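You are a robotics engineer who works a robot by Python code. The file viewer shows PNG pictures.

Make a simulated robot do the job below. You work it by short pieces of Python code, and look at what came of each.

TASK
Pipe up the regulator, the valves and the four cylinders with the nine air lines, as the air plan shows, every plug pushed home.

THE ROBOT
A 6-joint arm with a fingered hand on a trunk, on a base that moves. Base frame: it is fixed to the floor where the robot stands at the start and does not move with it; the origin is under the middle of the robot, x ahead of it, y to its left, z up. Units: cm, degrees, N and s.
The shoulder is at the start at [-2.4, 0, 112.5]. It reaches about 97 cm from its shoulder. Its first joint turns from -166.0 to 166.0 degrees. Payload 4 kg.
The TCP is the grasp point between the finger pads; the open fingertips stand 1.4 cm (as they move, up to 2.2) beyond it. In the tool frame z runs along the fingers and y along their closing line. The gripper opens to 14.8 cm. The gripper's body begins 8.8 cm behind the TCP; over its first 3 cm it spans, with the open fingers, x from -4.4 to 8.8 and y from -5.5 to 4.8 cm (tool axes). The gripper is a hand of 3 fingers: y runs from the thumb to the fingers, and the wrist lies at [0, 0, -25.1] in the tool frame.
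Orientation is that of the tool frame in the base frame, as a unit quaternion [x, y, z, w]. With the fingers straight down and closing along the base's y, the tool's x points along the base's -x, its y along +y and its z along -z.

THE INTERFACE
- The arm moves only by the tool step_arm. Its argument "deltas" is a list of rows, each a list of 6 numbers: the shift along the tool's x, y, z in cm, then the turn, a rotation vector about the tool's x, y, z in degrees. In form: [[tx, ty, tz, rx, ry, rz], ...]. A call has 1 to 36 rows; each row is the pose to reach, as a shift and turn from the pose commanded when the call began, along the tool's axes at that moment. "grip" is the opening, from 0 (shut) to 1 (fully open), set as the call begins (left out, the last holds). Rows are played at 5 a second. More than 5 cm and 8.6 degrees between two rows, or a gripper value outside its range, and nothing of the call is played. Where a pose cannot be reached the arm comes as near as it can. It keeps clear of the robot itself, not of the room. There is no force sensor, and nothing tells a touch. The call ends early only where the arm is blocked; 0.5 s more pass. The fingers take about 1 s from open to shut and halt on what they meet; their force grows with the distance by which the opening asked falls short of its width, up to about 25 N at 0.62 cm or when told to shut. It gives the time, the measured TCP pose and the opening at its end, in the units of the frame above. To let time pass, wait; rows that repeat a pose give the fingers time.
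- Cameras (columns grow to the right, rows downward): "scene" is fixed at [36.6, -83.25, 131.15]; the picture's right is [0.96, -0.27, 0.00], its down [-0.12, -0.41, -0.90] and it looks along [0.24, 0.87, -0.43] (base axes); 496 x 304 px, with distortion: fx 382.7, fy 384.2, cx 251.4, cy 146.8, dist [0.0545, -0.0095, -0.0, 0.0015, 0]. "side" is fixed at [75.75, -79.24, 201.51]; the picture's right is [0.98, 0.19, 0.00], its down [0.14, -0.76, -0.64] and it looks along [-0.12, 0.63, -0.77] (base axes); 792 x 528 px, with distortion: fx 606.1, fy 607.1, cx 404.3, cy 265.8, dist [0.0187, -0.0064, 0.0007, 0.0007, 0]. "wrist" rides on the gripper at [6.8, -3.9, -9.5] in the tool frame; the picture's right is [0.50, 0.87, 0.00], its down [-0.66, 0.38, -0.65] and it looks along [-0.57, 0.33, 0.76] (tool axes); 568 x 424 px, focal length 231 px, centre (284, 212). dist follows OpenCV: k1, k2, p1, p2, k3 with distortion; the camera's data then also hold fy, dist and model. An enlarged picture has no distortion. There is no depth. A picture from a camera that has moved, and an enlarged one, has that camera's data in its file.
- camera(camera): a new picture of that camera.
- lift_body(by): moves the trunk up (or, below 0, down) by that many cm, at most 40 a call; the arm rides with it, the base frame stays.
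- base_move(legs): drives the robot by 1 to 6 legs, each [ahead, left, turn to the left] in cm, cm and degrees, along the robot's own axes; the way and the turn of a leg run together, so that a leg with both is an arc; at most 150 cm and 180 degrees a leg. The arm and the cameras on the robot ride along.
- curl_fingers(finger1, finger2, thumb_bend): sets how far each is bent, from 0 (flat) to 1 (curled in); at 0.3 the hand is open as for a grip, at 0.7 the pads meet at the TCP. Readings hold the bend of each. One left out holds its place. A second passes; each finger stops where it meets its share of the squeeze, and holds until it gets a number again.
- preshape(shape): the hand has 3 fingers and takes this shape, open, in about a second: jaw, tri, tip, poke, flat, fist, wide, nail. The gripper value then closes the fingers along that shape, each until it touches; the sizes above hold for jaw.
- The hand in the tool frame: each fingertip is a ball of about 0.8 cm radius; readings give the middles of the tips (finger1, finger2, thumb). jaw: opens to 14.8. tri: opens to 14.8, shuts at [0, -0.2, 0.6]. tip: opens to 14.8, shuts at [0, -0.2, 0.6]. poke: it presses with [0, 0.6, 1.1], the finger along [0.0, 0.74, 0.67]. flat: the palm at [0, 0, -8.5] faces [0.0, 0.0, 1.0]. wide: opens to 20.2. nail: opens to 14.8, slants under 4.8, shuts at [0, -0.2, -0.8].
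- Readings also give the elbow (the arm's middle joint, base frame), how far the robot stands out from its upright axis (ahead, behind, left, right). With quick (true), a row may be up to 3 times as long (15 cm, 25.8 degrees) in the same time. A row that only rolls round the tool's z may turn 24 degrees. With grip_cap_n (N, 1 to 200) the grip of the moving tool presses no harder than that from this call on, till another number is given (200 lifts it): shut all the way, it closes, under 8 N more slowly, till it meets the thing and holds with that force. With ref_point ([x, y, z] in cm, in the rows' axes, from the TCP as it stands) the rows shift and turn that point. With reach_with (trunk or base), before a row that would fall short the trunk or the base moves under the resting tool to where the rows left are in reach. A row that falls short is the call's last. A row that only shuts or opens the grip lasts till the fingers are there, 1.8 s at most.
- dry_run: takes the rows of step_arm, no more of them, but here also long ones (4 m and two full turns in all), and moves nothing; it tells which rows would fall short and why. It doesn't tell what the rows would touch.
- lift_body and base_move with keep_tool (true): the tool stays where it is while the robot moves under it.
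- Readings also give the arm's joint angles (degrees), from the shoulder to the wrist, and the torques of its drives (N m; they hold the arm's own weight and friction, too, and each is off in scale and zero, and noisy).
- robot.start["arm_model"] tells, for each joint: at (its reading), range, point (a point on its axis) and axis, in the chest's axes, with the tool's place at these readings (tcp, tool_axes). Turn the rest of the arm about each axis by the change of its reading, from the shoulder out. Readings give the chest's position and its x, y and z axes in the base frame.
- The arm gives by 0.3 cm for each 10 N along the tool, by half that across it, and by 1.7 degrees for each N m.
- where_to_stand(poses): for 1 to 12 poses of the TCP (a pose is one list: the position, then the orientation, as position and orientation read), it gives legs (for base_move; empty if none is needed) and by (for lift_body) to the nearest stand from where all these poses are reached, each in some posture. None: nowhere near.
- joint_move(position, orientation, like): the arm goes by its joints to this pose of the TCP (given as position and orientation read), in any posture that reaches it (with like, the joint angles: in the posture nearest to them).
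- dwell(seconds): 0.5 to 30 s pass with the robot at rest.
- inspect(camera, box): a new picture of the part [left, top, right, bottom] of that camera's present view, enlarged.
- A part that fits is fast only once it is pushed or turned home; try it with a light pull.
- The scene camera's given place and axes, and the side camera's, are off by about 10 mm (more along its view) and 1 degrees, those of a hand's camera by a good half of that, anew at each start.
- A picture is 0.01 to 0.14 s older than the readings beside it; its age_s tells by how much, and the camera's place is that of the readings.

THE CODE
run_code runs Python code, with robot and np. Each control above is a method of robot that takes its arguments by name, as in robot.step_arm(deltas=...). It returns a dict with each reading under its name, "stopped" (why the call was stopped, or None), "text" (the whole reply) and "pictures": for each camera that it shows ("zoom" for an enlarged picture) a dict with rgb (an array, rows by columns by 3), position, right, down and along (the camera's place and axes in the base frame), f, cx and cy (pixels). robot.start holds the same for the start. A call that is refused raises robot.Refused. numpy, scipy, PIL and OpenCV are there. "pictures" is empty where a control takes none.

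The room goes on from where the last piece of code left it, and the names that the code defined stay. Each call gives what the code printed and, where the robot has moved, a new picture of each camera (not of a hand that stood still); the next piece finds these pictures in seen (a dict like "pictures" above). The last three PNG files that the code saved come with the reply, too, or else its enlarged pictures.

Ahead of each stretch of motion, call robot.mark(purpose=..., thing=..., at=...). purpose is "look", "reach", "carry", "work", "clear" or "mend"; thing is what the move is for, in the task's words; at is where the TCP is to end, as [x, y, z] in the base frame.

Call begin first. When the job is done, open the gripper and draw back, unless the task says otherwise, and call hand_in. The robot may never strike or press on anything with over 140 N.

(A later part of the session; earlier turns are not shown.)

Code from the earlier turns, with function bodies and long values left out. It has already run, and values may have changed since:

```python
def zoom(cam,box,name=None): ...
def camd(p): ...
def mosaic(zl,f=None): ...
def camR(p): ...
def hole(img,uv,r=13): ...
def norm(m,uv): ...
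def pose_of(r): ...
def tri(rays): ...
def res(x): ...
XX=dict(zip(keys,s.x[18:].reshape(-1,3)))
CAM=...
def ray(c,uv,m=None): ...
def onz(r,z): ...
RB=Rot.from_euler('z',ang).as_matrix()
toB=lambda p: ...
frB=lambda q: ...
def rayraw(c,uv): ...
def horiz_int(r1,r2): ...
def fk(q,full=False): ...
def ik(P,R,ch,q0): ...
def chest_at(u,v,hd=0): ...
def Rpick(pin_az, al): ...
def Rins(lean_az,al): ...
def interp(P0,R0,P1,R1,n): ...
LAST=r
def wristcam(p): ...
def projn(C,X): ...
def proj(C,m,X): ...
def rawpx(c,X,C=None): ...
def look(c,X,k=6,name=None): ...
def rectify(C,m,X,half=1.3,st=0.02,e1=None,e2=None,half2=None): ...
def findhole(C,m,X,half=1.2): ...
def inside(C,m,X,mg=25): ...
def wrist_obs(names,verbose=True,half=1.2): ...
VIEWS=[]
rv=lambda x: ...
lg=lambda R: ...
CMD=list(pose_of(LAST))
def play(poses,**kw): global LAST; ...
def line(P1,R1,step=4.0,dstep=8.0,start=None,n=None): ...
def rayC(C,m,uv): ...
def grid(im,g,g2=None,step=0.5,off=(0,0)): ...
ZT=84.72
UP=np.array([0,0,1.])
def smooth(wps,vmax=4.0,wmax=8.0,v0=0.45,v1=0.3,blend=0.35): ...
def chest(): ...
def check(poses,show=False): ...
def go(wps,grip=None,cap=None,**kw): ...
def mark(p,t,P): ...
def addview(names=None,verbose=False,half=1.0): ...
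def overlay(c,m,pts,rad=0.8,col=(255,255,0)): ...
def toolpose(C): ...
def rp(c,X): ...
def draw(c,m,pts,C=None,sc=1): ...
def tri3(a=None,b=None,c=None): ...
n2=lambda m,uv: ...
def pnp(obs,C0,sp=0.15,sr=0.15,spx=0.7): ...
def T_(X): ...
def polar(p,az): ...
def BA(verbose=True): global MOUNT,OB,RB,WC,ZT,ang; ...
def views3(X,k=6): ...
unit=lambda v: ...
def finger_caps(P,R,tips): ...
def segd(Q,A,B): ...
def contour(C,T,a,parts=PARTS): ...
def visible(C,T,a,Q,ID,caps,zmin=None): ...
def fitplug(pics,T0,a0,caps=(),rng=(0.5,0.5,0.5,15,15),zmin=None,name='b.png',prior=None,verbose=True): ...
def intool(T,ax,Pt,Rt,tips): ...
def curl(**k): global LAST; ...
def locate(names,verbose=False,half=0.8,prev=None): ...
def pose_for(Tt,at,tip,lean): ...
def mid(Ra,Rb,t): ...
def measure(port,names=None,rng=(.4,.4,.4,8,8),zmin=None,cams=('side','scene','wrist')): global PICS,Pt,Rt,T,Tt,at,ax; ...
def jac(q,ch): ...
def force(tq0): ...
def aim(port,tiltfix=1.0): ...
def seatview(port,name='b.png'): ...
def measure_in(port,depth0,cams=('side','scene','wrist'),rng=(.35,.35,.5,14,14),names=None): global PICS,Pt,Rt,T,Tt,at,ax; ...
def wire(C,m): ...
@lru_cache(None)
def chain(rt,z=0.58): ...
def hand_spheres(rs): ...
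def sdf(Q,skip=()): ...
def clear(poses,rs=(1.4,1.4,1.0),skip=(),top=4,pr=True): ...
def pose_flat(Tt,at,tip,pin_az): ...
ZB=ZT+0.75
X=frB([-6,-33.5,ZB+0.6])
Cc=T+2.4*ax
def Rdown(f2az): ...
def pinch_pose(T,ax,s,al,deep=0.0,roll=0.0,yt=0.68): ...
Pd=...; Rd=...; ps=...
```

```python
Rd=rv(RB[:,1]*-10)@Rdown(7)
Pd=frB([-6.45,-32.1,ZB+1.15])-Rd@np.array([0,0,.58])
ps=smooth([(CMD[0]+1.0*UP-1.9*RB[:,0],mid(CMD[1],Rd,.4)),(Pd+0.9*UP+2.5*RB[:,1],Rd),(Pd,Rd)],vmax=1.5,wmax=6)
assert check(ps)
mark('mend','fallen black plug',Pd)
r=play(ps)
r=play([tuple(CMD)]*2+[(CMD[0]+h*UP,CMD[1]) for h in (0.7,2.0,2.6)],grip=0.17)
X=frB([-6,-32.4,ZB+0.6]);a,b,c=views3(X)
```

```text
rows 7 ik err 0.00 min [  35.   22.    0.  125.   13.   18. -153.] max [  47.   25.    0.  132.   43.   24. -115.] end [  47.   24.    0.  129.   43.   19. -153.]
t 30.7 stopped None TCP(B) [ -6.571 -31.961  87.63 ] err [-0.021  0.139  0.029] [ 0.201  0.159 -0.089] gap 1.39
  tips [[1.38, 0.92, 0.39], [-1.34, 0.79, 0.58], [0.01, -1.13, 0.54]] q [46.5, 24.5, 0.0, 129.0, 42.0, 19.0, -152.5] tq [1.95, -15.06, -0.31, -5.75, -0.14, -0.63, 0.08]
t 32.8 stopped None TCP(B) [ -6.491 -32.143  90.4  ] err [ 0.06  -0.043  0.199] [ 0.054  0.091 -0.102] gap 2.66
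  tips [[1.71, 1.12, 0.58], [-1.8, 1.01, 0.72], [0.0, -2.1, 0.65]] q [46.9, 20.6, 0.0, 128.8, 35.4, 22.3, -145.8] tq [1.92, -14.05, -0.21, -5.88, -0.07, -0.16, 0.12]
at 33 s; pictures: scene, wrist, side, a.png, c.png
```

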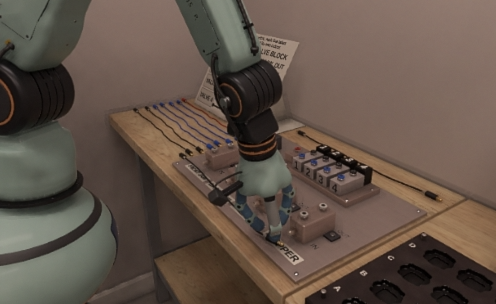

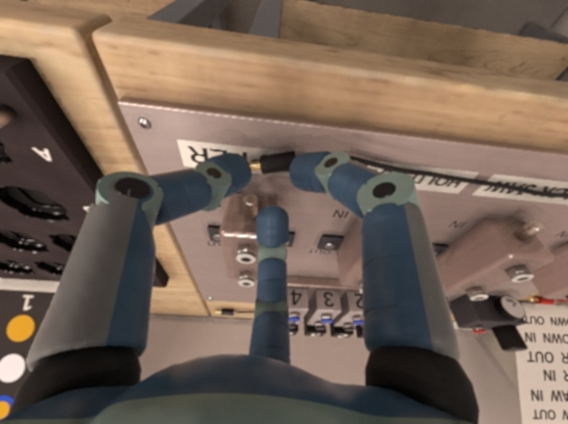

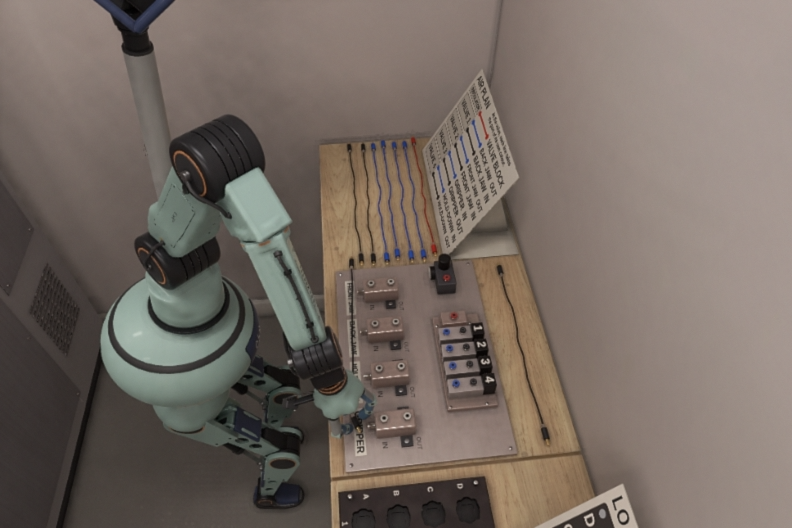

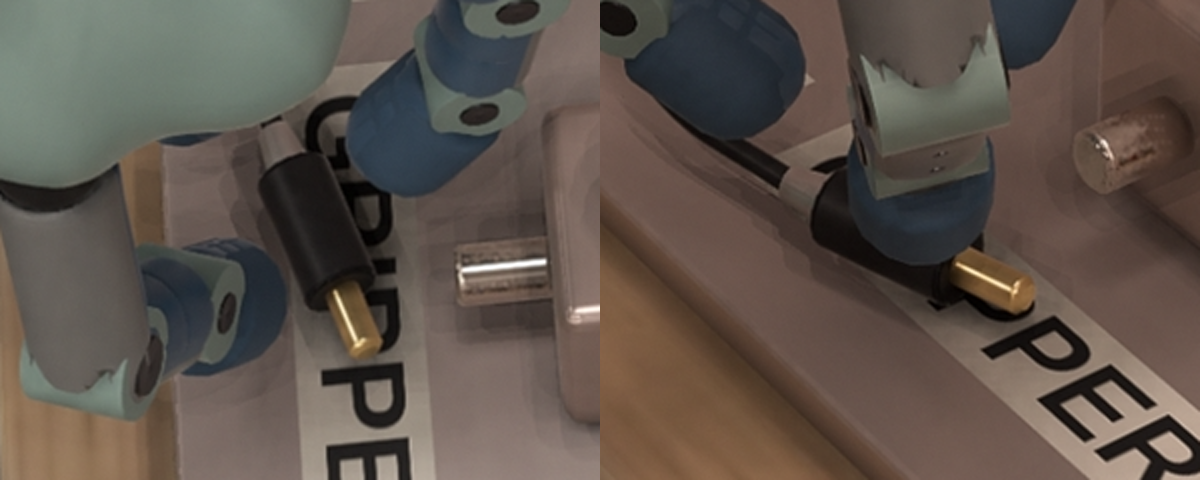

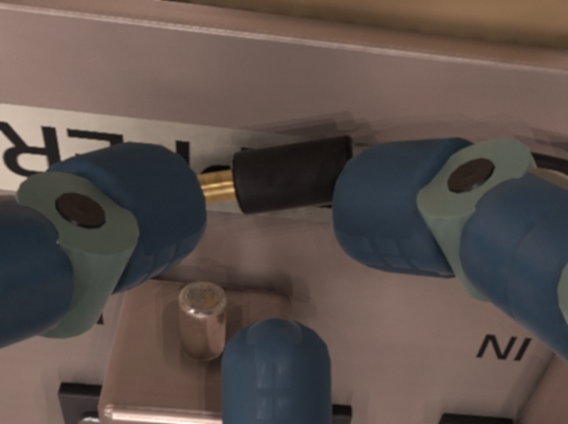

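```python
Pt,Rt=locate(['GRI','GRO','V4b','V4k','V3b','BJI','BJO'])
a0=RB@[-0.3,0.95,0]
T,ax=fitplug([(CAM['side'],a),(CAM['scene'],b),(CAM['wrist'],c)],frB([-5.2,-34.5,ZB+.6]),a0,finger_caps(Pt,Rt,LAST['fingertips']),rng=(.6,.3,.6,10,6))
print('shoulder',toB(T+4.0*ax),ZB+.6)
Pp,Rp=pinch_pose(T,unit(ax*[1,1,0]),4.0,48,-0.1)
clear([(Pp+h*UP,Rp) for h in (0,1,2,3)],(1.75,1.75,1.3),skip=('table',))
Rm=Rpick(-100,85)
ps=smooth([(CMD[0]+0.8*UP+0.8*RB[:,1],Rm),(Pp+2.5*UP,Rp),(Pp+0.3*UP,Rp)],vmax=1.5,wmax=7);check(ps,True);_=clear(ps,(2,2,2),skip=('table',))
```

```text
seen ['GRI', 'GRO', 'V4b', 'V3b', 'BJI', 'BJO']
pnp 6 maxerr 0.34 bad []
true-cmd [ 0.102 -0.075  0.058] [ 0.113  0.171 -0.063]
fit x [ 0.338 -0.029  0.267  0.463 -1.167] score [0.42, 0.5, 0.43] n [80, 65, 42] tip(B) [ -4.967 -34.146  86.476] axis(B) [-0.293  0.956 -0.02 ]
shoulder [ -6.141 -30.323  86.394] 86.48015838600037
clear: f1dT-board -0.27 @0 | f2m-HD 1.00 @0 | f2p-HDrod 1.08 @0 | thd-GRrod 1.97 @0
rows 12 ik err 0.00 min [  20.   18.    0.  127. -130.   15. -140.] max [ 45.  28.   0. 146.  28.  41.   4.] end [  20.   28.    0.  146. -130.   41.    4.]
[[  45.   20.    0.  128.   28.   22. -140.]
 [  43.   20.    0.  127.   15.   23. -130.]
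 [  40.   20.    0.  127.    3.   24. -121.]
 [  36.   19.    0.  129.  -11.   20. -109.]
 [  34.   18.    0.  133.  -33.   16.  -90.]
 [  31.   18.    0.  136.  -65.   15.  -59.]
 [  28.   18.    0.  139.  -94.   18.  -31.]
 [  25.   19.    0.  142. -112.   24.  -14.]
 [  22.   22.    0.  145. -122.   32.   -5.]
 [  20.   25.    0.  146. -128.   39.    1.]
 [  20.   27.    0.  146. -129.   40.    3.]
 [  20.   28.    0.  146. -130.   41.    4.]]
clear: f1dT-board -0.05 @11 | f2m-HD 0.84 @10 | f2p-HDrod 1.17 @11 | f2d-GR 1.49 @0
at 33 s; pictures: b.png
```

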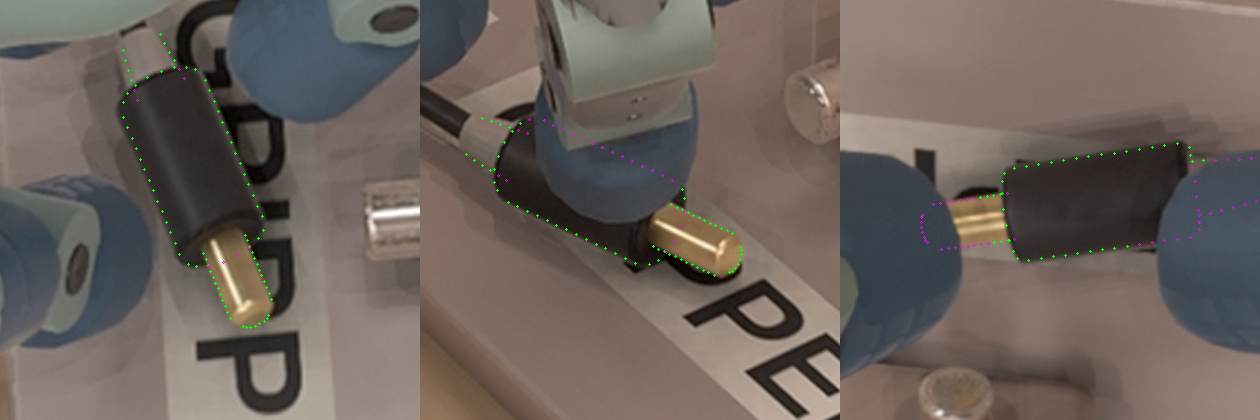

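```python
ZB=ZT+0.72
def pinch_pose(T,ax,s,al,deep=0.0,roll=0.0,yt=0.62,yaw=0):
    a=rv(UP*yaw)@-ax;up=unit(UP-(UP@a)*a);up=rv(a*roll)@up;al=np.radians(al)
    z=a*np.cos(al)-up*np.sin(al);y=-a*np.sin(al)-up*np.cos(al);R=np.array([np.cross(y,z),y,z]).T
    return T+s*ax-deep*up-R@np.array([0,yt,0.52]),R
Tf=np.r_[T[:2],ZB+0.6];af=unit(ax*[1,1,0])
Pp,Rp=pinch_pose(Tf,af,4.05,50,-0.15,yaw=-4)
Pp=Pp-RB@[0.05,-0.08,0.08]
ps=smooth([(CMD[0]+0.8*UP+0.8*RB[:,1],Rm),(Pp+2.5*UP,Rp),(Pp+0.45*UP,Rp)],vmax=1.5,wmax=6.5);check(ps)
def dry(ps):
    rows=[[float(a) for a in np.r_[CMD[1].T@(p-CMD[0]),lg(CMD[1].T@r)]] for p,r in ps];r=robot.dry_run(deltas=rows);print(r['text'][:400]);return r
dry(ps)
mark('reach','black plug, behind its shoulder',Pp)
r=play(ps,grip=0.125,grip_cap_n=200);TQ0=r['joint torques']
r=play([(Pp+0.1*UP,Rp),(Pp,Rp)]);print('F',force(TQ0))
X=T+3*ax;a,b,c=views3(X)
```

```text
rows 12 ik err 0.00 min [  20.   18.    0.  127. -122.   15. -141.] max [ 46.  27.   0. 145.  29.  37.  -0.] end [  20.   27.    0.  144. -122.   37.   -0.]
every row is in reach
fingertips at the last pose, as now bent (base frame): [[53.7, -28.0, 86.7], [56.8, -26.3, 86.7], [56.4, -29.3, 88.7]]
t 35.6 stopped None TCP(B) [ -6.172 -30.19   87.74 ] err [ 0.002  0.141 -0.027] [ 0.276  0.224 -0.042] gap 1.81
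  tips [[1.4, 0.75, 0.69], [-1.45, 0.85, 0.57], [-0.06, -1.66, 0.55]] q [19.8, 26.8, 0.0, 144.1, -122.2, 36.5, -0.5] tq [0.82, -14.55, -0.11, -2.28, -0.06, 0.53, 0.08]
t 36.5 stopped None TCP(B) [ -6.32  -30.229  87.54 ] err [-0.146  0.103  0.223] [ 0.308  0.037 -0.241] gap 1.96
  tips [[1.44, 0.72, 0.5], [-1.41, 0.76, 0.5], [-0.06, -1.66, 0.55]] q [19.8, 27.4, 0.0, 144.1, -122.9, 36.8, 0.5] tq [1.82, -12.14, 0.09, -1.73, -0.04, -0.01, 0.07]
F [-0.058  3.02   7.004]
at 36 s; pictures: scene, wrist, side, a.png, c.png
```

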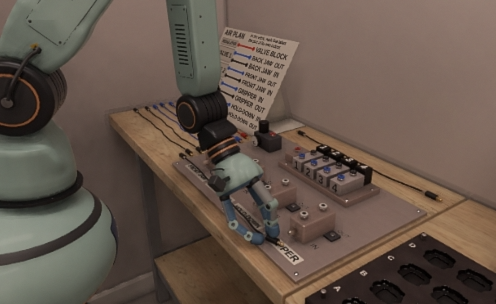

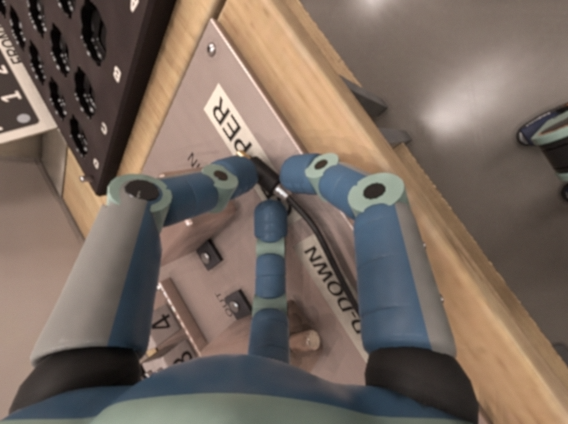

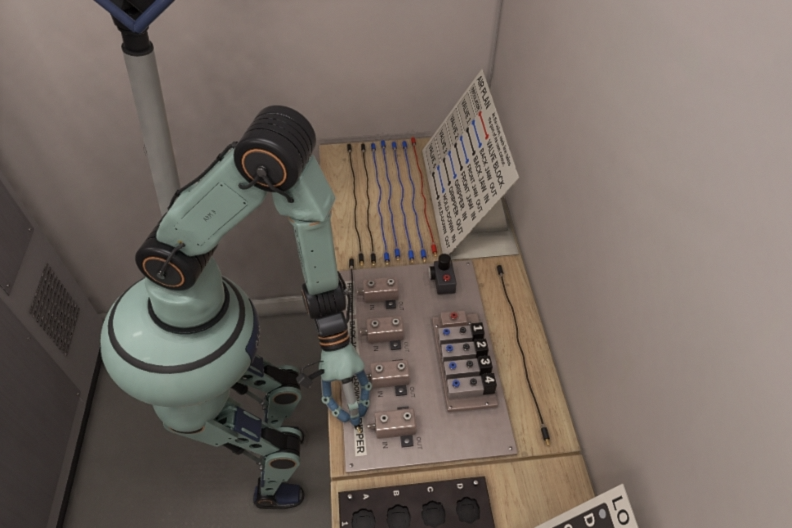

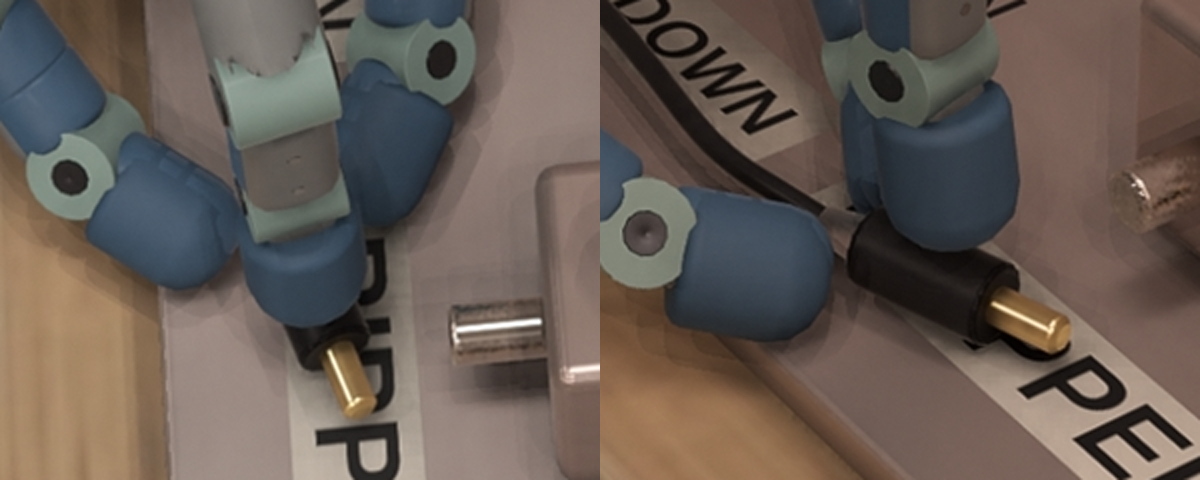

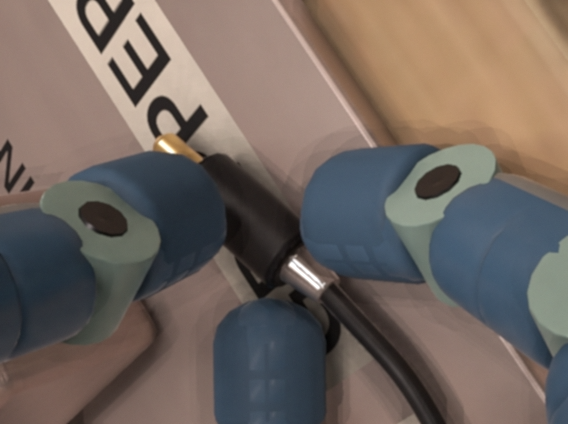

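```python
r=curl(finger1=0.78,finger2=0.78,thumb_bend=0.668)
mark('carry','first black air line to HOLD-DOWN OUT',XX['HDO']+3*UP)
R=CMD[1];P_=CMD[0].copy()
r=play([(P_+UP*h,R) for h in (0.4,1.4,2.8,3.8)])
Tt=Rp.T@(Tf-Pp-0.15*UP);at=Rp.T@af
measure('GRI',['GRI','GRO','HDI','HDO','V4b','V4k'],rng=(.5,.6,.5,12,20))
```

```text
t 37.6 None bend [0.71, 0.71, 0.67] tips [[0.88, 0.31, 0.23], [-0.78, 0.32, 0.17], [-0.03, -1.55, 0.63]] err [-0.147 -0.001  0.043] tq [1.48, -14.65, -0.34, -2.72, -0.04, 0.7, 0.01]
t 39.2 stopped None TCP(B) [ -6.151 -30.291  91.07 ] err [ 0.023  0.04  -0.047] [ 0.417  0.072 -0.126] gap 0.51
  tips [[0.75, 0.34, 0.14], [-0.76, 0.38, 0.08], [-0.01, -1.41, 0.57]] q [20.0, 19.9, 0.0, 144.9, -114.7, 33.4, -9.9] tq [1.04, -12.62, -0.13, -3.89, -0.01, 0.94, 0.11]
seen ['V4b']
pnp 1 maxerr 0.14 bad []
true-cmd [0.069 0.017 0.007] [ 0.429  0.146 -0.194]
fit x [-0.229  0.228 -0.117  4.585 -1.86 ] score [0.47, 0.44, 0.32] n [49, 56, 40] tip(B) [ -5.192 -34.329  90.342] axis(B) [-0.213  0.977 -0.024]
tip in tool [ 0.003 -2.677  3.225] axis [-0.01   0.786 -0.618] alpha 51.85510757331291
  s 4.27 dist 0.97 x 0.79 above 0.56
  s 4.35 dist 0.93 x -0.72 above 0.58
  s 2.64 dist 1.31 x 0.01 above 1.31
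moved in hand [ 0.316 -0.275 -0.118] 4.93607186931094  tip-port [-5.192 -0.737 -0.541] tilt [-12.196  55.965]
at 39 s; pictures: scene, wrist, side, b.png
```

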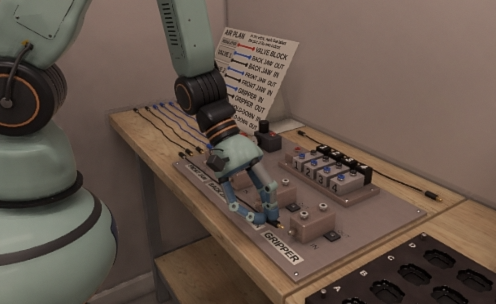

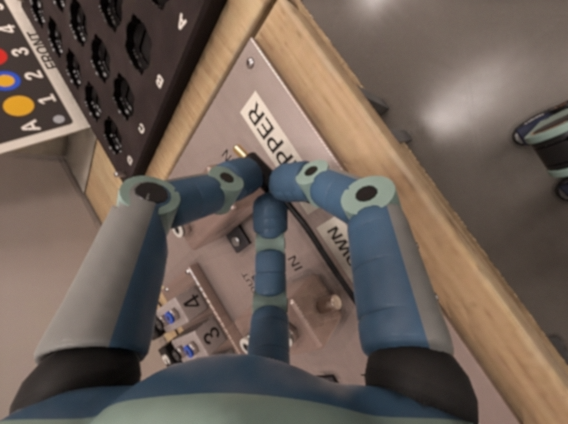

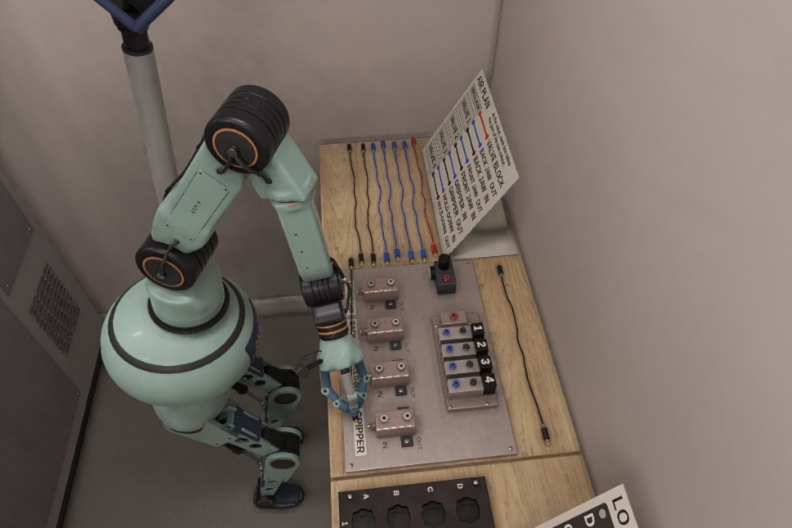

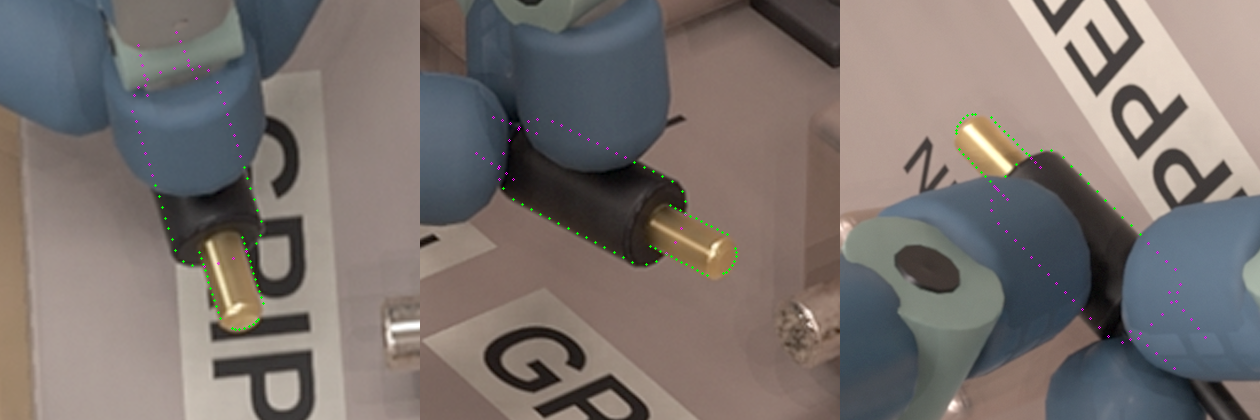

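```python
mark('mend','black plug, pinch on its shoulder',P_)
r=play([(P_+UP*h,R) for h in (2.6,1.2,0.4,0.2)])
r=play([tuple(CMD)]*2,grip=0.14);print('F',force(TQ0))
X=T+3*ax-3.8*UP;a,b,c=views3(X)
Pt,Rt=locate(['GRI','GRO','HDI','HDO','V4b','V4k'])
T,ax=fitplug([(CAM['side'],a),(CAM['scene'],b),(CAM['wrist'],c)],np.r_[T[:2],ZB+.6],unit(ax*[1,1,0]),finger_caps(Pt,Rt,LAST['fingertips']),rng=(.5,.2,.5,10,5))
_=intool(T,ax,Pt,Rt,LAST['fingertips'])
```

```text
t 40.2 stopped None TCP(B) [ -6.007 -30.199  87.57 ] err [0.166 0.132 0.053] [ 0.044 -0.238 -0.015] gap 0.5
  tips [[0.75, 0.34, 0.14], [-0.76, 0.38, 0.08], [-0.01, -1.41, 0.57]] q [19.7, 27.3, 0.0, 144.2, -123.0, 37.1, 0.8] tq [1.42, -13.98, -0.26, -2.74, -0.1, 0.68, 0.16]
t 41.2 stopped None TCP(B) [ -6.101 -30.265  87.66 ] err [0.073 0.067 0.143] [ 0.042 -0.277 -0.119] gap 2.02
  tips [[1.58, 0.82, 0.56], [-1.65, 0.77, 0.6], [-0.04, -1.94, 0.55]] q [19.7, 27.2, 0.0, 144.2, -122.9, 37.1, 0.7] tq [0.98, -13.31, -0.17, -2.47, -0.03, 0.15, 0.1]
F [-0.596  1.677  4.346]
seen []
true-cmd [ 0.04  -0.074  0.047] [ 0.008 -0.133 -0.045]
fit x [ 0.145  0.048  0.015 -4.29   0.281] score [0.43, 0.5, 0.24] n [47, 69, 47] tip(B) [ -4.967 -34.261  86.492] axis(B) [-0.285  0.958  0.005]
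tip in tool [-0.266 -2.389  3.406] axis [ 0.062  0.761 -0.646] alpha 49.782749346876074
  s 4.39 dist 1.58 x 1.57 above 0.09
  s 4.13 dist 1.65 x -1.64 above 0.10
  s 2.20 dist 1.89 x 0.09 above 1.88
at 41 s; pictures: scene, wrist, side, a.png, c.png, b.png
```

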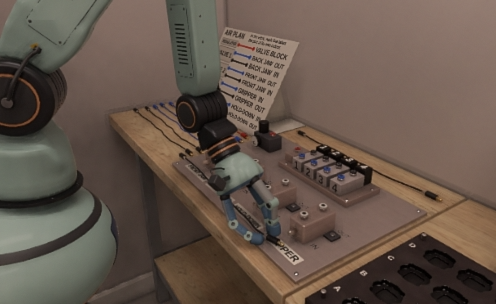

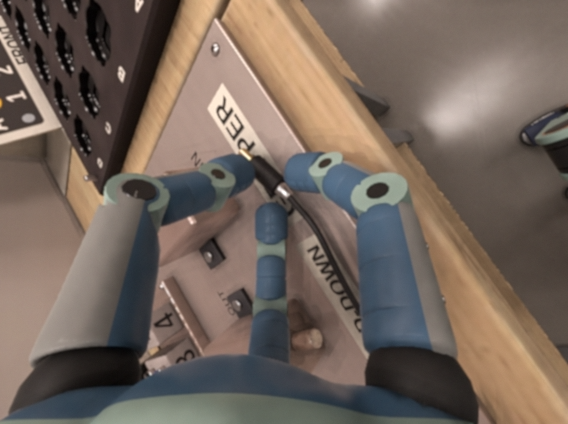

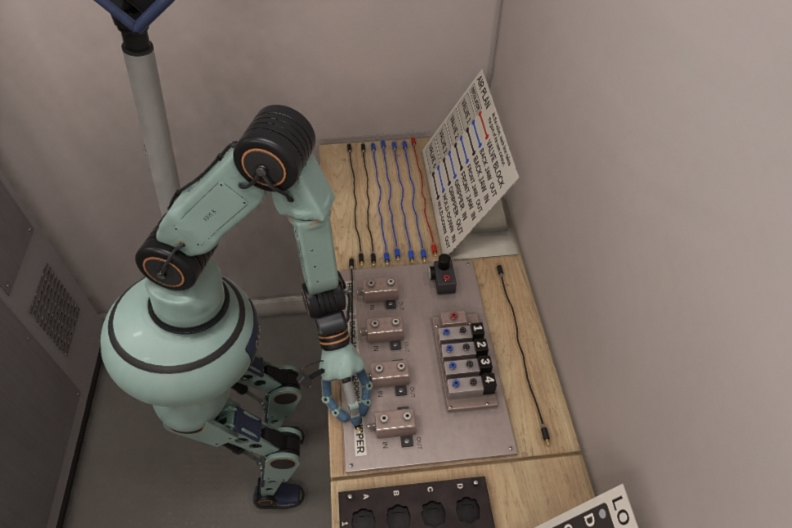

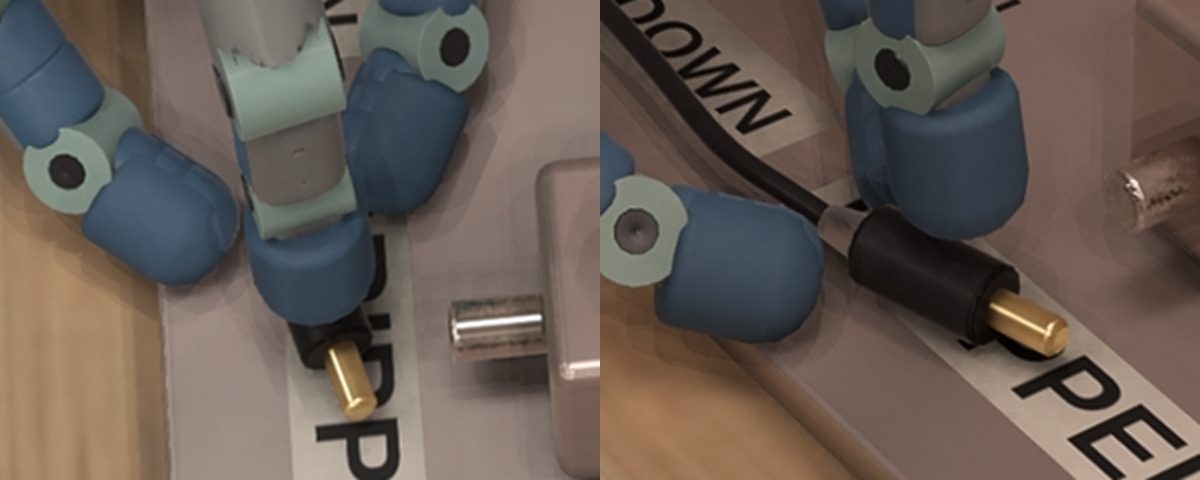

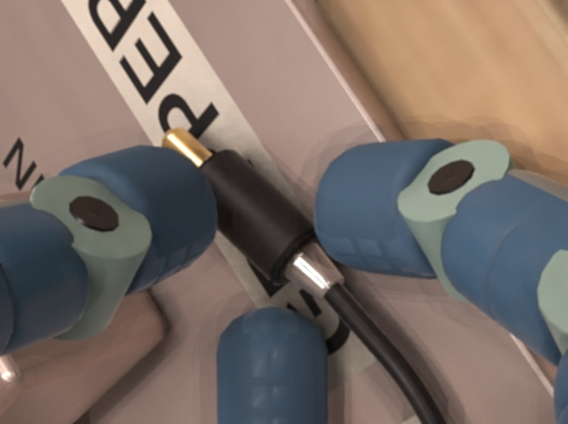

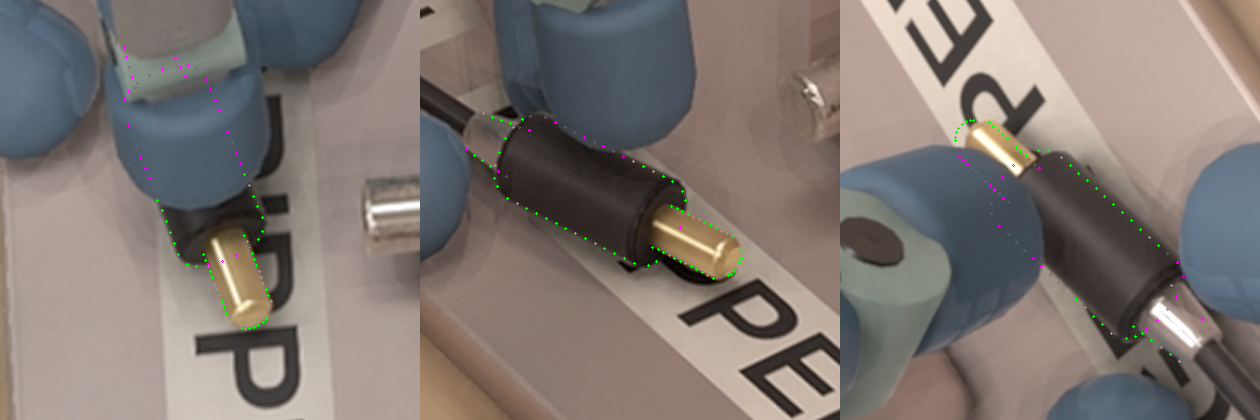

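```python
pc=CMD[0]+CMD[1]@np.array([0,0.7,0.52]);dR=rv(UP*3.5);Rp=dR@CMD[1];Pp=pc-0.33*unit(ax*[1,1,0])-Rp@np.array([0,0.7,0.52])-0.05*UP
r=play([((CMD[0]+Pp)/2+0.3*UP,mid(CMD[1],Rp,.6)),(Pp+0.25*UP,Rp),(Pp,Rp)]);print('F',force(TQ0))
r=curl(finger1=0.72,finger2=0.72,thumb_bend=0.675)
mark('carry','first black air line to HOLD-DOWN OUT',XX['HDO']+3*UP)
R=CMD[1];P_=CMD[0].copy()
r=play([(P_+UP*h,R) for h in (0.4,1.4,2.8,3.8)])
def hand_guess(s,al,above=0.2,yt=0.68):
    al=np.radians(al);a=np.array([0,np.sin(al),-np.cos(al)]);dn=np.array([0,np.cos(al),np.sin(al)])
    return np.array([0,yt,0.5])+above*dn-s*a,a
Tt,at=hand_guess(3.8,50)
measure('GRI',['GRI','GRO','HDI','HDO','V4b','V4k'],rng=(.5,.6,.5,12,20))
```

```text
t 42.3 stopped None TCP(B) [ -6.008 -30.607  87.8  ] err [0.06  0.037 0.333] [-0.086 -0.215  0.047] gap 2.12
  tips [[1.6, 0.89, 0.49], [-1.7, 0.94, 0.62], [-0.04, -1.94, 0.55]] q [21.4, 27.1, 0.0, 145.3, -129.7, 37.6, 2.5] tq [1.29, -11.9, 0.11, -2.7, -0.14, 0.03, 0.05]
F [-1.675  3.904  8.225]
t 43.2 None bend [0.66, 0.66, 0.67] tips [[1.2, 0.64, 0.78], [-1.16, 0.57, 0.79], [0.05, -1.42, 0.64]] err [0.086 0.019 0.323] tq [0.98, -12.88, -0.36, -1.83, -0.07, 0.04, 0.1]
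t 44.6 stopped None TCP(B) [ -5.999 -30.443  91.22 ] err [ 0.069  0.202 -0.047] [ 0.06  -0.255 -0.076] gap 0.58
  tips [[0.63, 0.49, 0.86], [-0.79, 0.59, 0.92], [0.05, -1.42, 0.64]] q [21.6, 19.6, 0.0, 146.1, -122.5, 33.6, -6.7] tq [0.33, -12.53, -0.26, -3.92, 0.01, 0.63, 0.05]
seen ['HDO', 'V4b']
pnp 2 maxerr 0.22 bad []
true-cmd [ 0.115 -0.027 -0.06 ] [ 0.126 -0.294 -0.075]
fit x [ 0.439 -0.327  0.408 -5.575 17.956] score [0.38, 0.11, 0.18] n [40, 49, 7] tip(B) [ -4.531 -33.517  89.5  ] axis(B) [-0.358  0.885  0.298]
tip in tool [-0.546 -1.302  3.322] axis [ 0.091  0.536 -0.839] alpha 32.93977512744614
  s 3.13 dist 0.91 x 0.89 above -0.18
  s 3.01 dist 0.60 x -0.52 above -0.30
  s 2.24 dist 1.59 x 0.39 above 1.54
moved in hand [-0.546  0.8    0.226] 18.167517450855794  tip-port [-4.531  0.075 -1.383] tilt [-20.526  50.687]
at 45 s; pictures: scene, wrist, side, b.png
```

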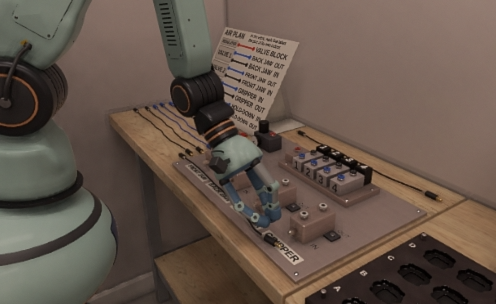

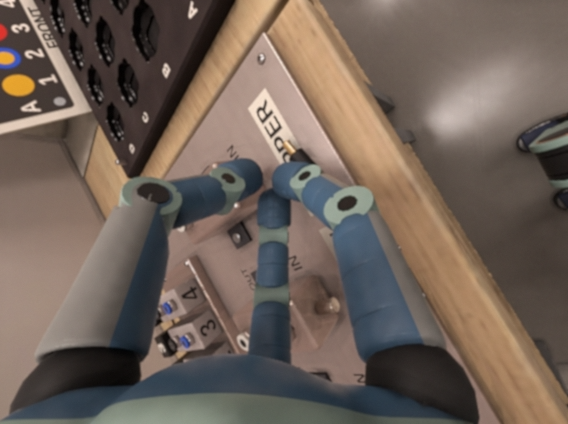

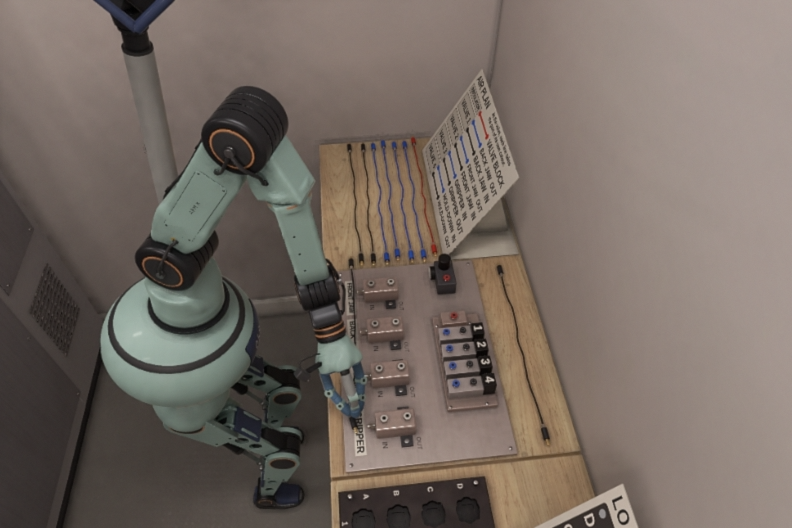

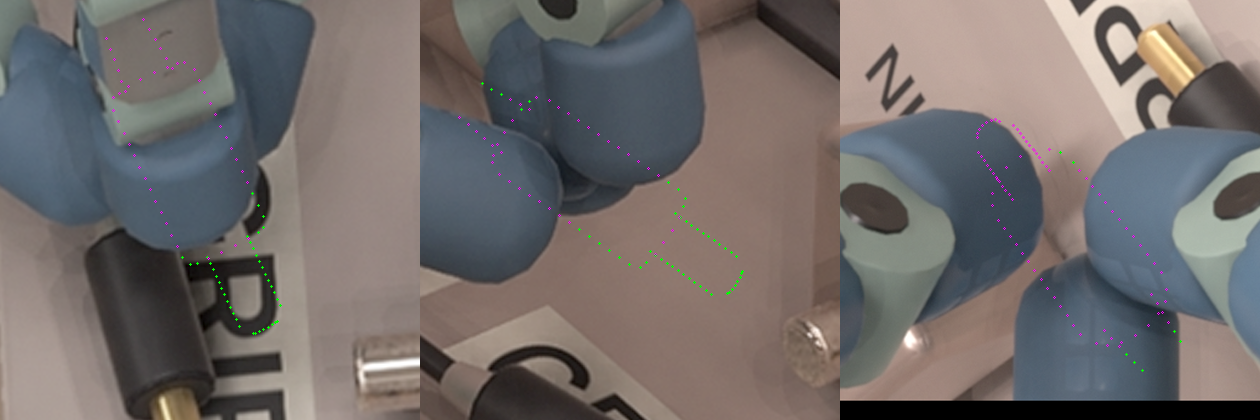

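```python
VIEWS[:]=[v for v in VIEWS if len(v['obs'])>=3]
BA()
Pt,Rt=locate(['GRI','GRO','HDI','HDO','V4b','V4k'])
X=frB([-5.8,-32,ZB+.6]);a,b,c=views3(X)
T,ax=fitplug([(CAM['side'],a),(CAM['scene'],b)],frB([-4.97,-34.3,ZB+.6]),RB@[-.285,.958,0],finger_caps(Pt,Rt,LAST['fingertips']),rng=(.8,.2,.8,14,5))
```

```text
shift [-0.039  0.036 -0.048 -0.107] wc [ 0.699  0.604 -0.205  0.012  0.034  0.3  ] mount [  6.838  -3.212 -10.024] [-0.041 -0.043  0.282] ZT 85.08230857937126
[[-0.112  0.061  0.026 -0.05  -0.02   0.049  0.029 -0.138  0.049  0.128 -0.057  0.028]
 [ 0.003  0.007  0.014 -0.009  0.009 -0.002 -0.016 -0.084  0.034  0.07  -0.053  0.041]
 [-0.031  0.038 -0.044  0.035  0.     0.06   0.105 -0.013  0.066  0.043  0.023  0.055]
 [-0.042 -0.    -0.052  0.036  0.046  0.007 -0.012  0.008 -0.158 -0.04   0.072  0.005]]
seen ['HDO', 'V4b']
pnp 2 maxerr 0.32 bad []
true-cmd [ 0.051  0.042 -0.062] [ 0.073 -0.277 -0.078]
fit x [-0.567  0.008  0.271  4.608  0.397] score [0.42, 0.46] n [69, 80] tip(B) [ -5.684 -34.225  86.45 ] axis(B) [-0.207  0.978  0.007]
at 45 s; pictures: a.png, c.png, b.png
```

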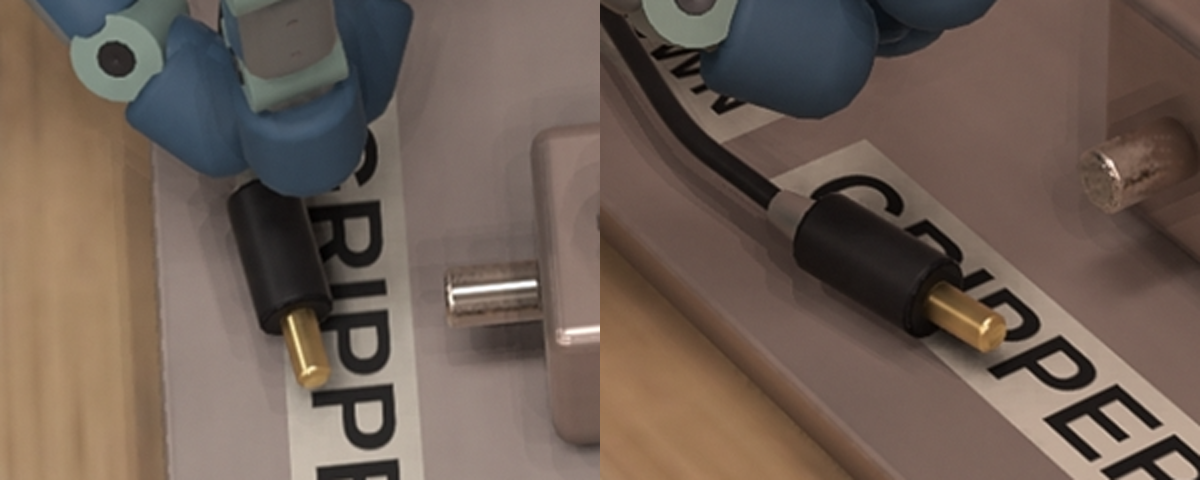

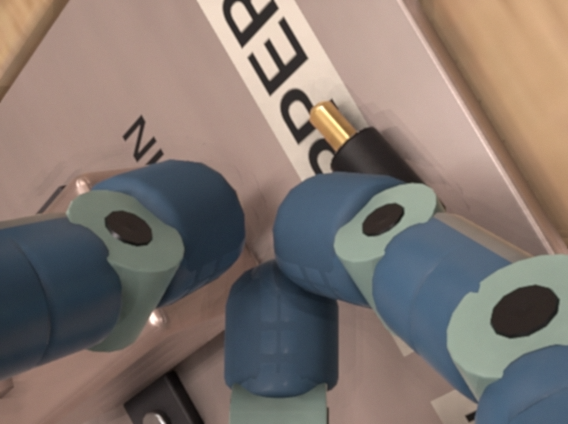

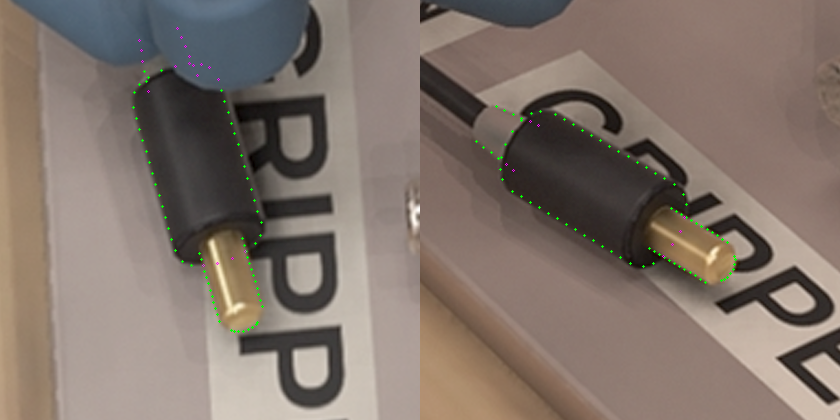

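```python
ZB=ZT+0.77
Tf=np.r_[T[:2],ZB+0.6];af=unit(ax*[1,1,0])
Pp,Rp=pinch_pose(Tf,af,4.15,50,-0.17)
Pp=Pp-RB@[0.05,0,0.0]
ps=smooth([(Pp+2.0*UP,Rp),(Pp,Rp)],vmax=1.2);check(ps)
mark('reach','black plug, by its boot',Pp)
r=play(ps,grip=0.125,grip_cap_n=14);print('F',force(TQ0))
r=curl(finger1=0.745,finger2=0.745,thumb_bend=0.645)
mark('carry','first black air line to HOLD-DOWN OUT',XX['HDO']+3*UP)
R=CMD[1];P_=CMD[0].copy()
r=play([(P_+UP*h,R) for h in (0.4,1.4,2.6,3.2)])
Tt,at=hand_guess(4.2,50,0.3,0.55)
measure('GRI',['GRI','GRO','HDI','HDO','V4b','V4k'],rng=(.5,.6,.5,12,20))
```

```text
rows 6 ik err 0.00 min [  20.   21.    0.  144. -122.   34.   -7.] max [  21.   28.    0.  146. -119.   37.    1.] end [  20.   28.    0.  144. -122.   37.    1.]
t 46.3 stopped None TCP(B) [ -6.584 -30.268  87.64 ] err [-0.018  0.035  0.221] [-0.136 -0.26   0.087] gap 1.85
  tips [[1.39, 0.67, 0.47], [-1.57, 0.66, 0.56], [-0.01, -1.73, 0.61]] q [19.4, 27.4, 0.0, 144.6, -122.2, 37.5, 1.4] tq [0.98, -13.12, -0.38, -1.77, 0.04, -0.04, 0.06]
F [0.372 0.638 4.081]
t 47.3 None bend [0.69, 0.69, 0.64] tips [[0.88, 0.6, 0.5], [-0.97, 0.49, 0.47], [-0.02, -1.84, 0.55]] err [-0.077  0.011  0.131] tq [1.1, -14.77, -0.19, -2.64, -0.01, 0.54, 0.06]
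t 48.5 stopped None TCP(B) [ -6.583 -30.3    90.82 ] err [-0.017  0.003  0.201] [ 0.014 -0.198 -0.073] gap 1.14
  tips [[0.86, 0.52, 0.56], [-0.97, 0.49, 0.47], [-0.02, -1.84, 0.55]] q [19.7, 20.8, 0.0, 145.3, -115.2, 34.5, -7.5] tq [1.29, -12.62, 0.01, -4.0, -0.02, 0.75, 0.05]
seen ['GRO', 'V4b', 'V4k']
pnp 3 maxerr 0.10 bad []
true-cmd [ 0.063 -0.014  0.092] [ 0.031 -0.192 -0.149]
fit x [ 0.048 -0.022 -0.05  -0.726 -0.347] score [0.41, 0.44, 0.38] n [49, 56, 37] tip(B) [ -5.588 -34.365  89.66 ] axis(B) [-0.217  0.976 -0.006]
tip in tool [-0.063 -2.503  3.473] axis [ 0.013  0.77  -0.638] alpha 50.34793115184739
  s 4.20 dist 0.92 x 0.87 above 0.31
  s 4.21 dist 1.04 x -0.96 above 0.40
  s 2.38 dist 1.83 x 0.01 above 1.83
moved in hand [-0.063 -0.028  0.044] 0.8047249498438341  tip-port [-5.588 -0.773 -1.175] tilt [-12.446  55.926]
at 50 s; pictures: scene, wrist, side, b.png
```

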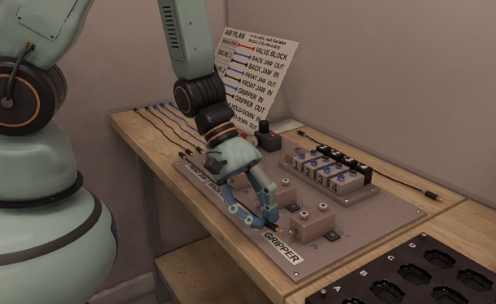

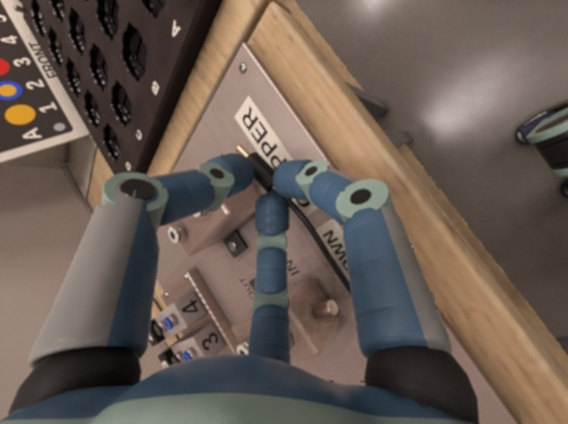

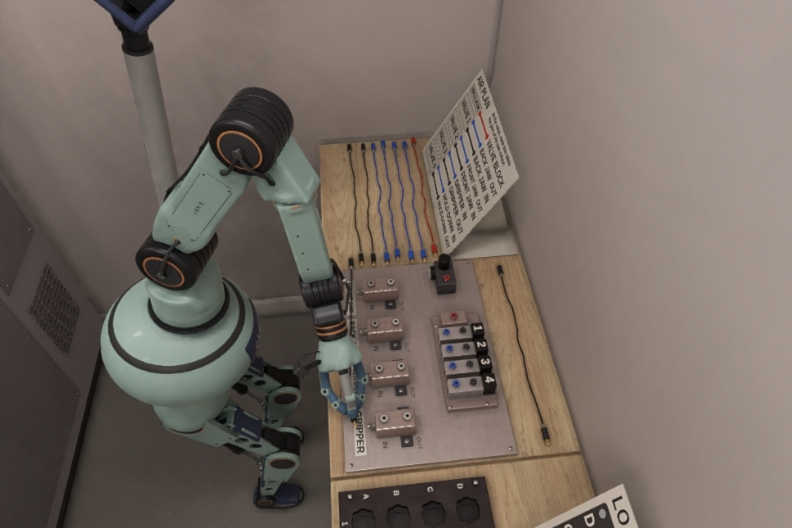

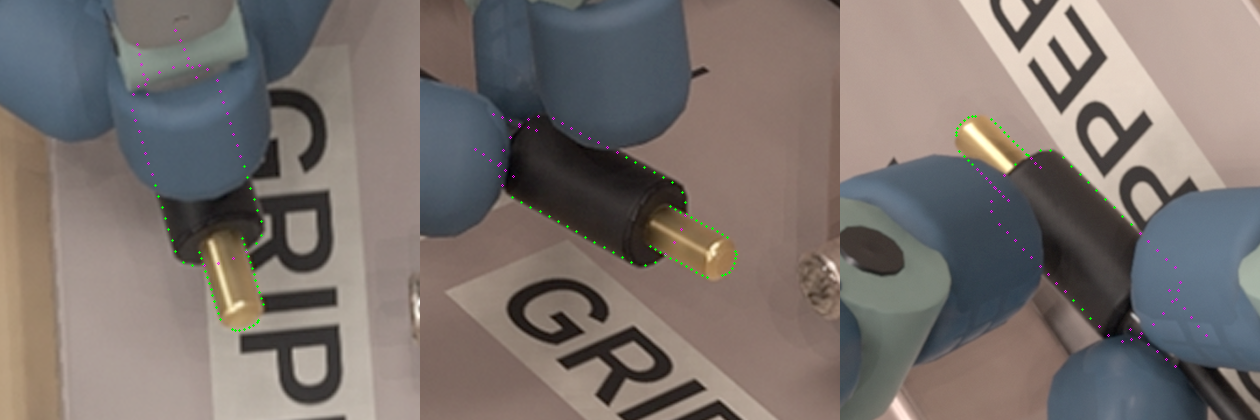

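```python
Ph,Rh=pose_for(Tt,at,XX['HDO']+0.9*UP,-90);R=CMD[1]
wp=[(frB([-4,-29,96.5]),mid(R,Rh,0.35)),(Ph+2.5*UP,Rh),(Ph,Rh)]
clear(smooth(wp),(1.1,1.1,1.85),skip=('table',))
r=go(wp,vmax=3,wmax=7)
measure('HDO',rng=(.5,.5,.4,12,12))
```

```text
clear: thdT-portHDO 2.63 @13 | f2m-HD 3.04 @0 | f2d-GR 3.42 @0 | f2m-portHDI 3.62 @0
rows 16 ik err 0.00 min [  21.   11.    0.   90. -110.   17. -152.] max [ 43.  42.   0. 144.  39.  86. -14.] end [  43.   42.    0.   90.   39.   85. -152.]
t 53.3 stopped None TCP(B) [  4.618 -23.531  95.81 ] err [ 0.039 -0.06  -0.065] [ 0.09  -0.031 -0.077] gap 1.0
  tips [[0.69, 0.51, 0.43], [-0.59, 0.43, 0.4], [-0.02, -1.84, 0.55]] q [42.7, 42.1, 0.0, 90.1, 38.9, 85.2, -152.1] tq [2.63, -21.61, -0.31, -5.66, 0.26, 0.48, 0.05]
seen ['HDO', 'HDI', 'V3b', 'V2b', 'BJO', 'BJI', 'V1b', 'V3k']
pnp 8 maxerr 0.32 bad []
true-cmd [ 0.036 -0.024  0.144] [ 0.171 -0.014  0.065]
fit x [ -1.725  -0.715   1.12   -9.77  -17.265] score [0.19, 0.2, 0.17] n [10, 53, 50] tip(B) [  4.263 -23.941  93.061] axis(B) [-0.285 -0.164  0.944]
tip in tool [ 0.311 -2.573  1.537] axis [ 0.295  0.62  -0.727] alpha 43.3799507097538
  s 2.83 dist 1.70 x -0.46 above -1.55
  s 2.42 dist 2.29 x -1.62 above -1.48
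  s 1.07 dist 0.68 x -0.65 above 0.08
moved in hand [ 0.374 -0.07  -1.936] 19.096966955243406  tip-port [-0.338 -1.547  2.229] tilt [-16.328  -9.394]
at 53 s; pictures: scene, wrist, side, b.png
```

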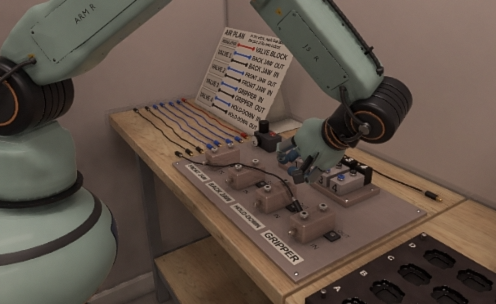

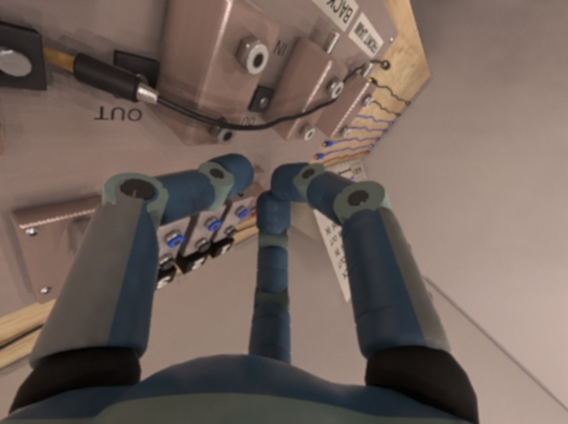

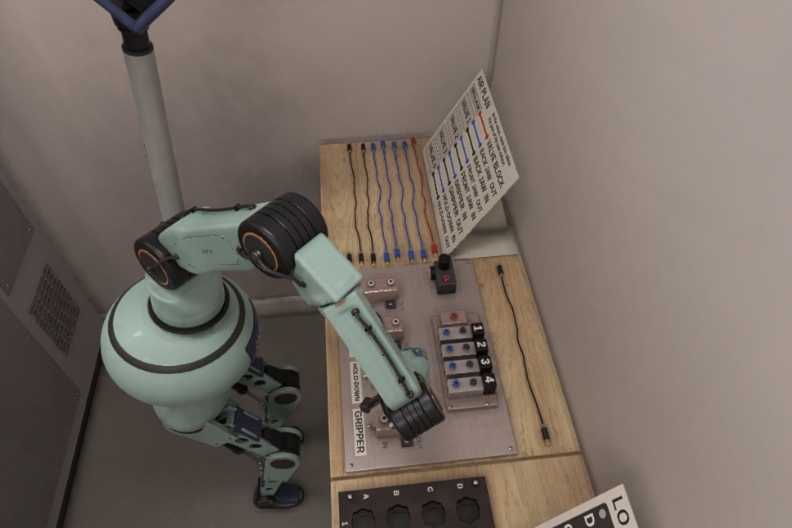

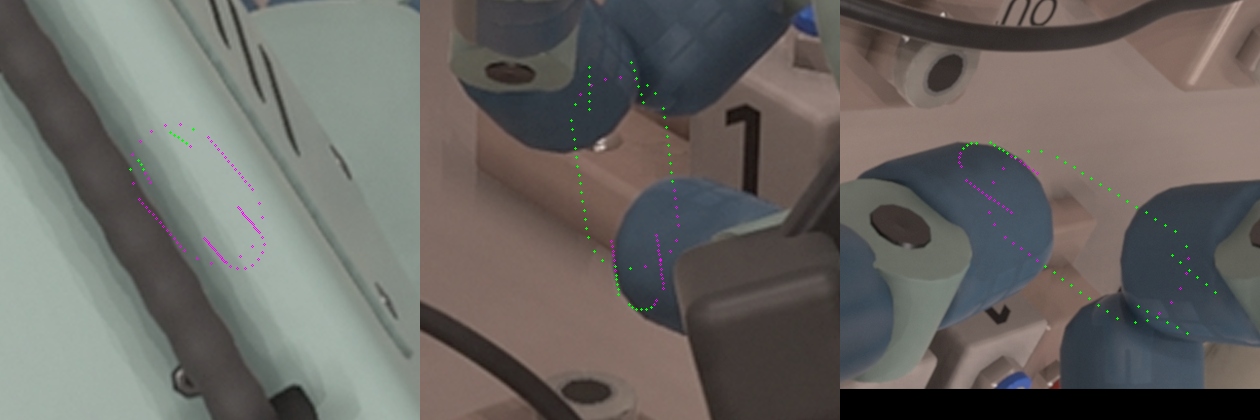

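```python
c=zoom('wrist',[20,10,210,152],'c.png');b=look('scene',frB([3,-27,88]),6,'a.png')
pw=seen['wrist']
for uv in ((45,57),(150,95)):
    o,d=rayC(CAM['wrist'],pw,uv);print([toB(onz((o,d),z)).round(1) for z in (86.3,87,88,89,90)])
```

```text
[array([  3.8, -29.3,  86.3]), array([  3.5, -29.5,  87. ]), array([  3.1, -29.8,  88. ]), array([  2.6, -30.1,  89. ]), array([  2.2, -30.4,  90. ])]
[array([  4.9, -24.8,  86.3]), array([  4.6, -25.2,  87. ]), array([  4. , -25.8,  88. ]), array([  3.5, -26.4,  89. ]), array([  3. , -27.1,  90. ])]
at 53 s; pictures: c.png, a.png
```

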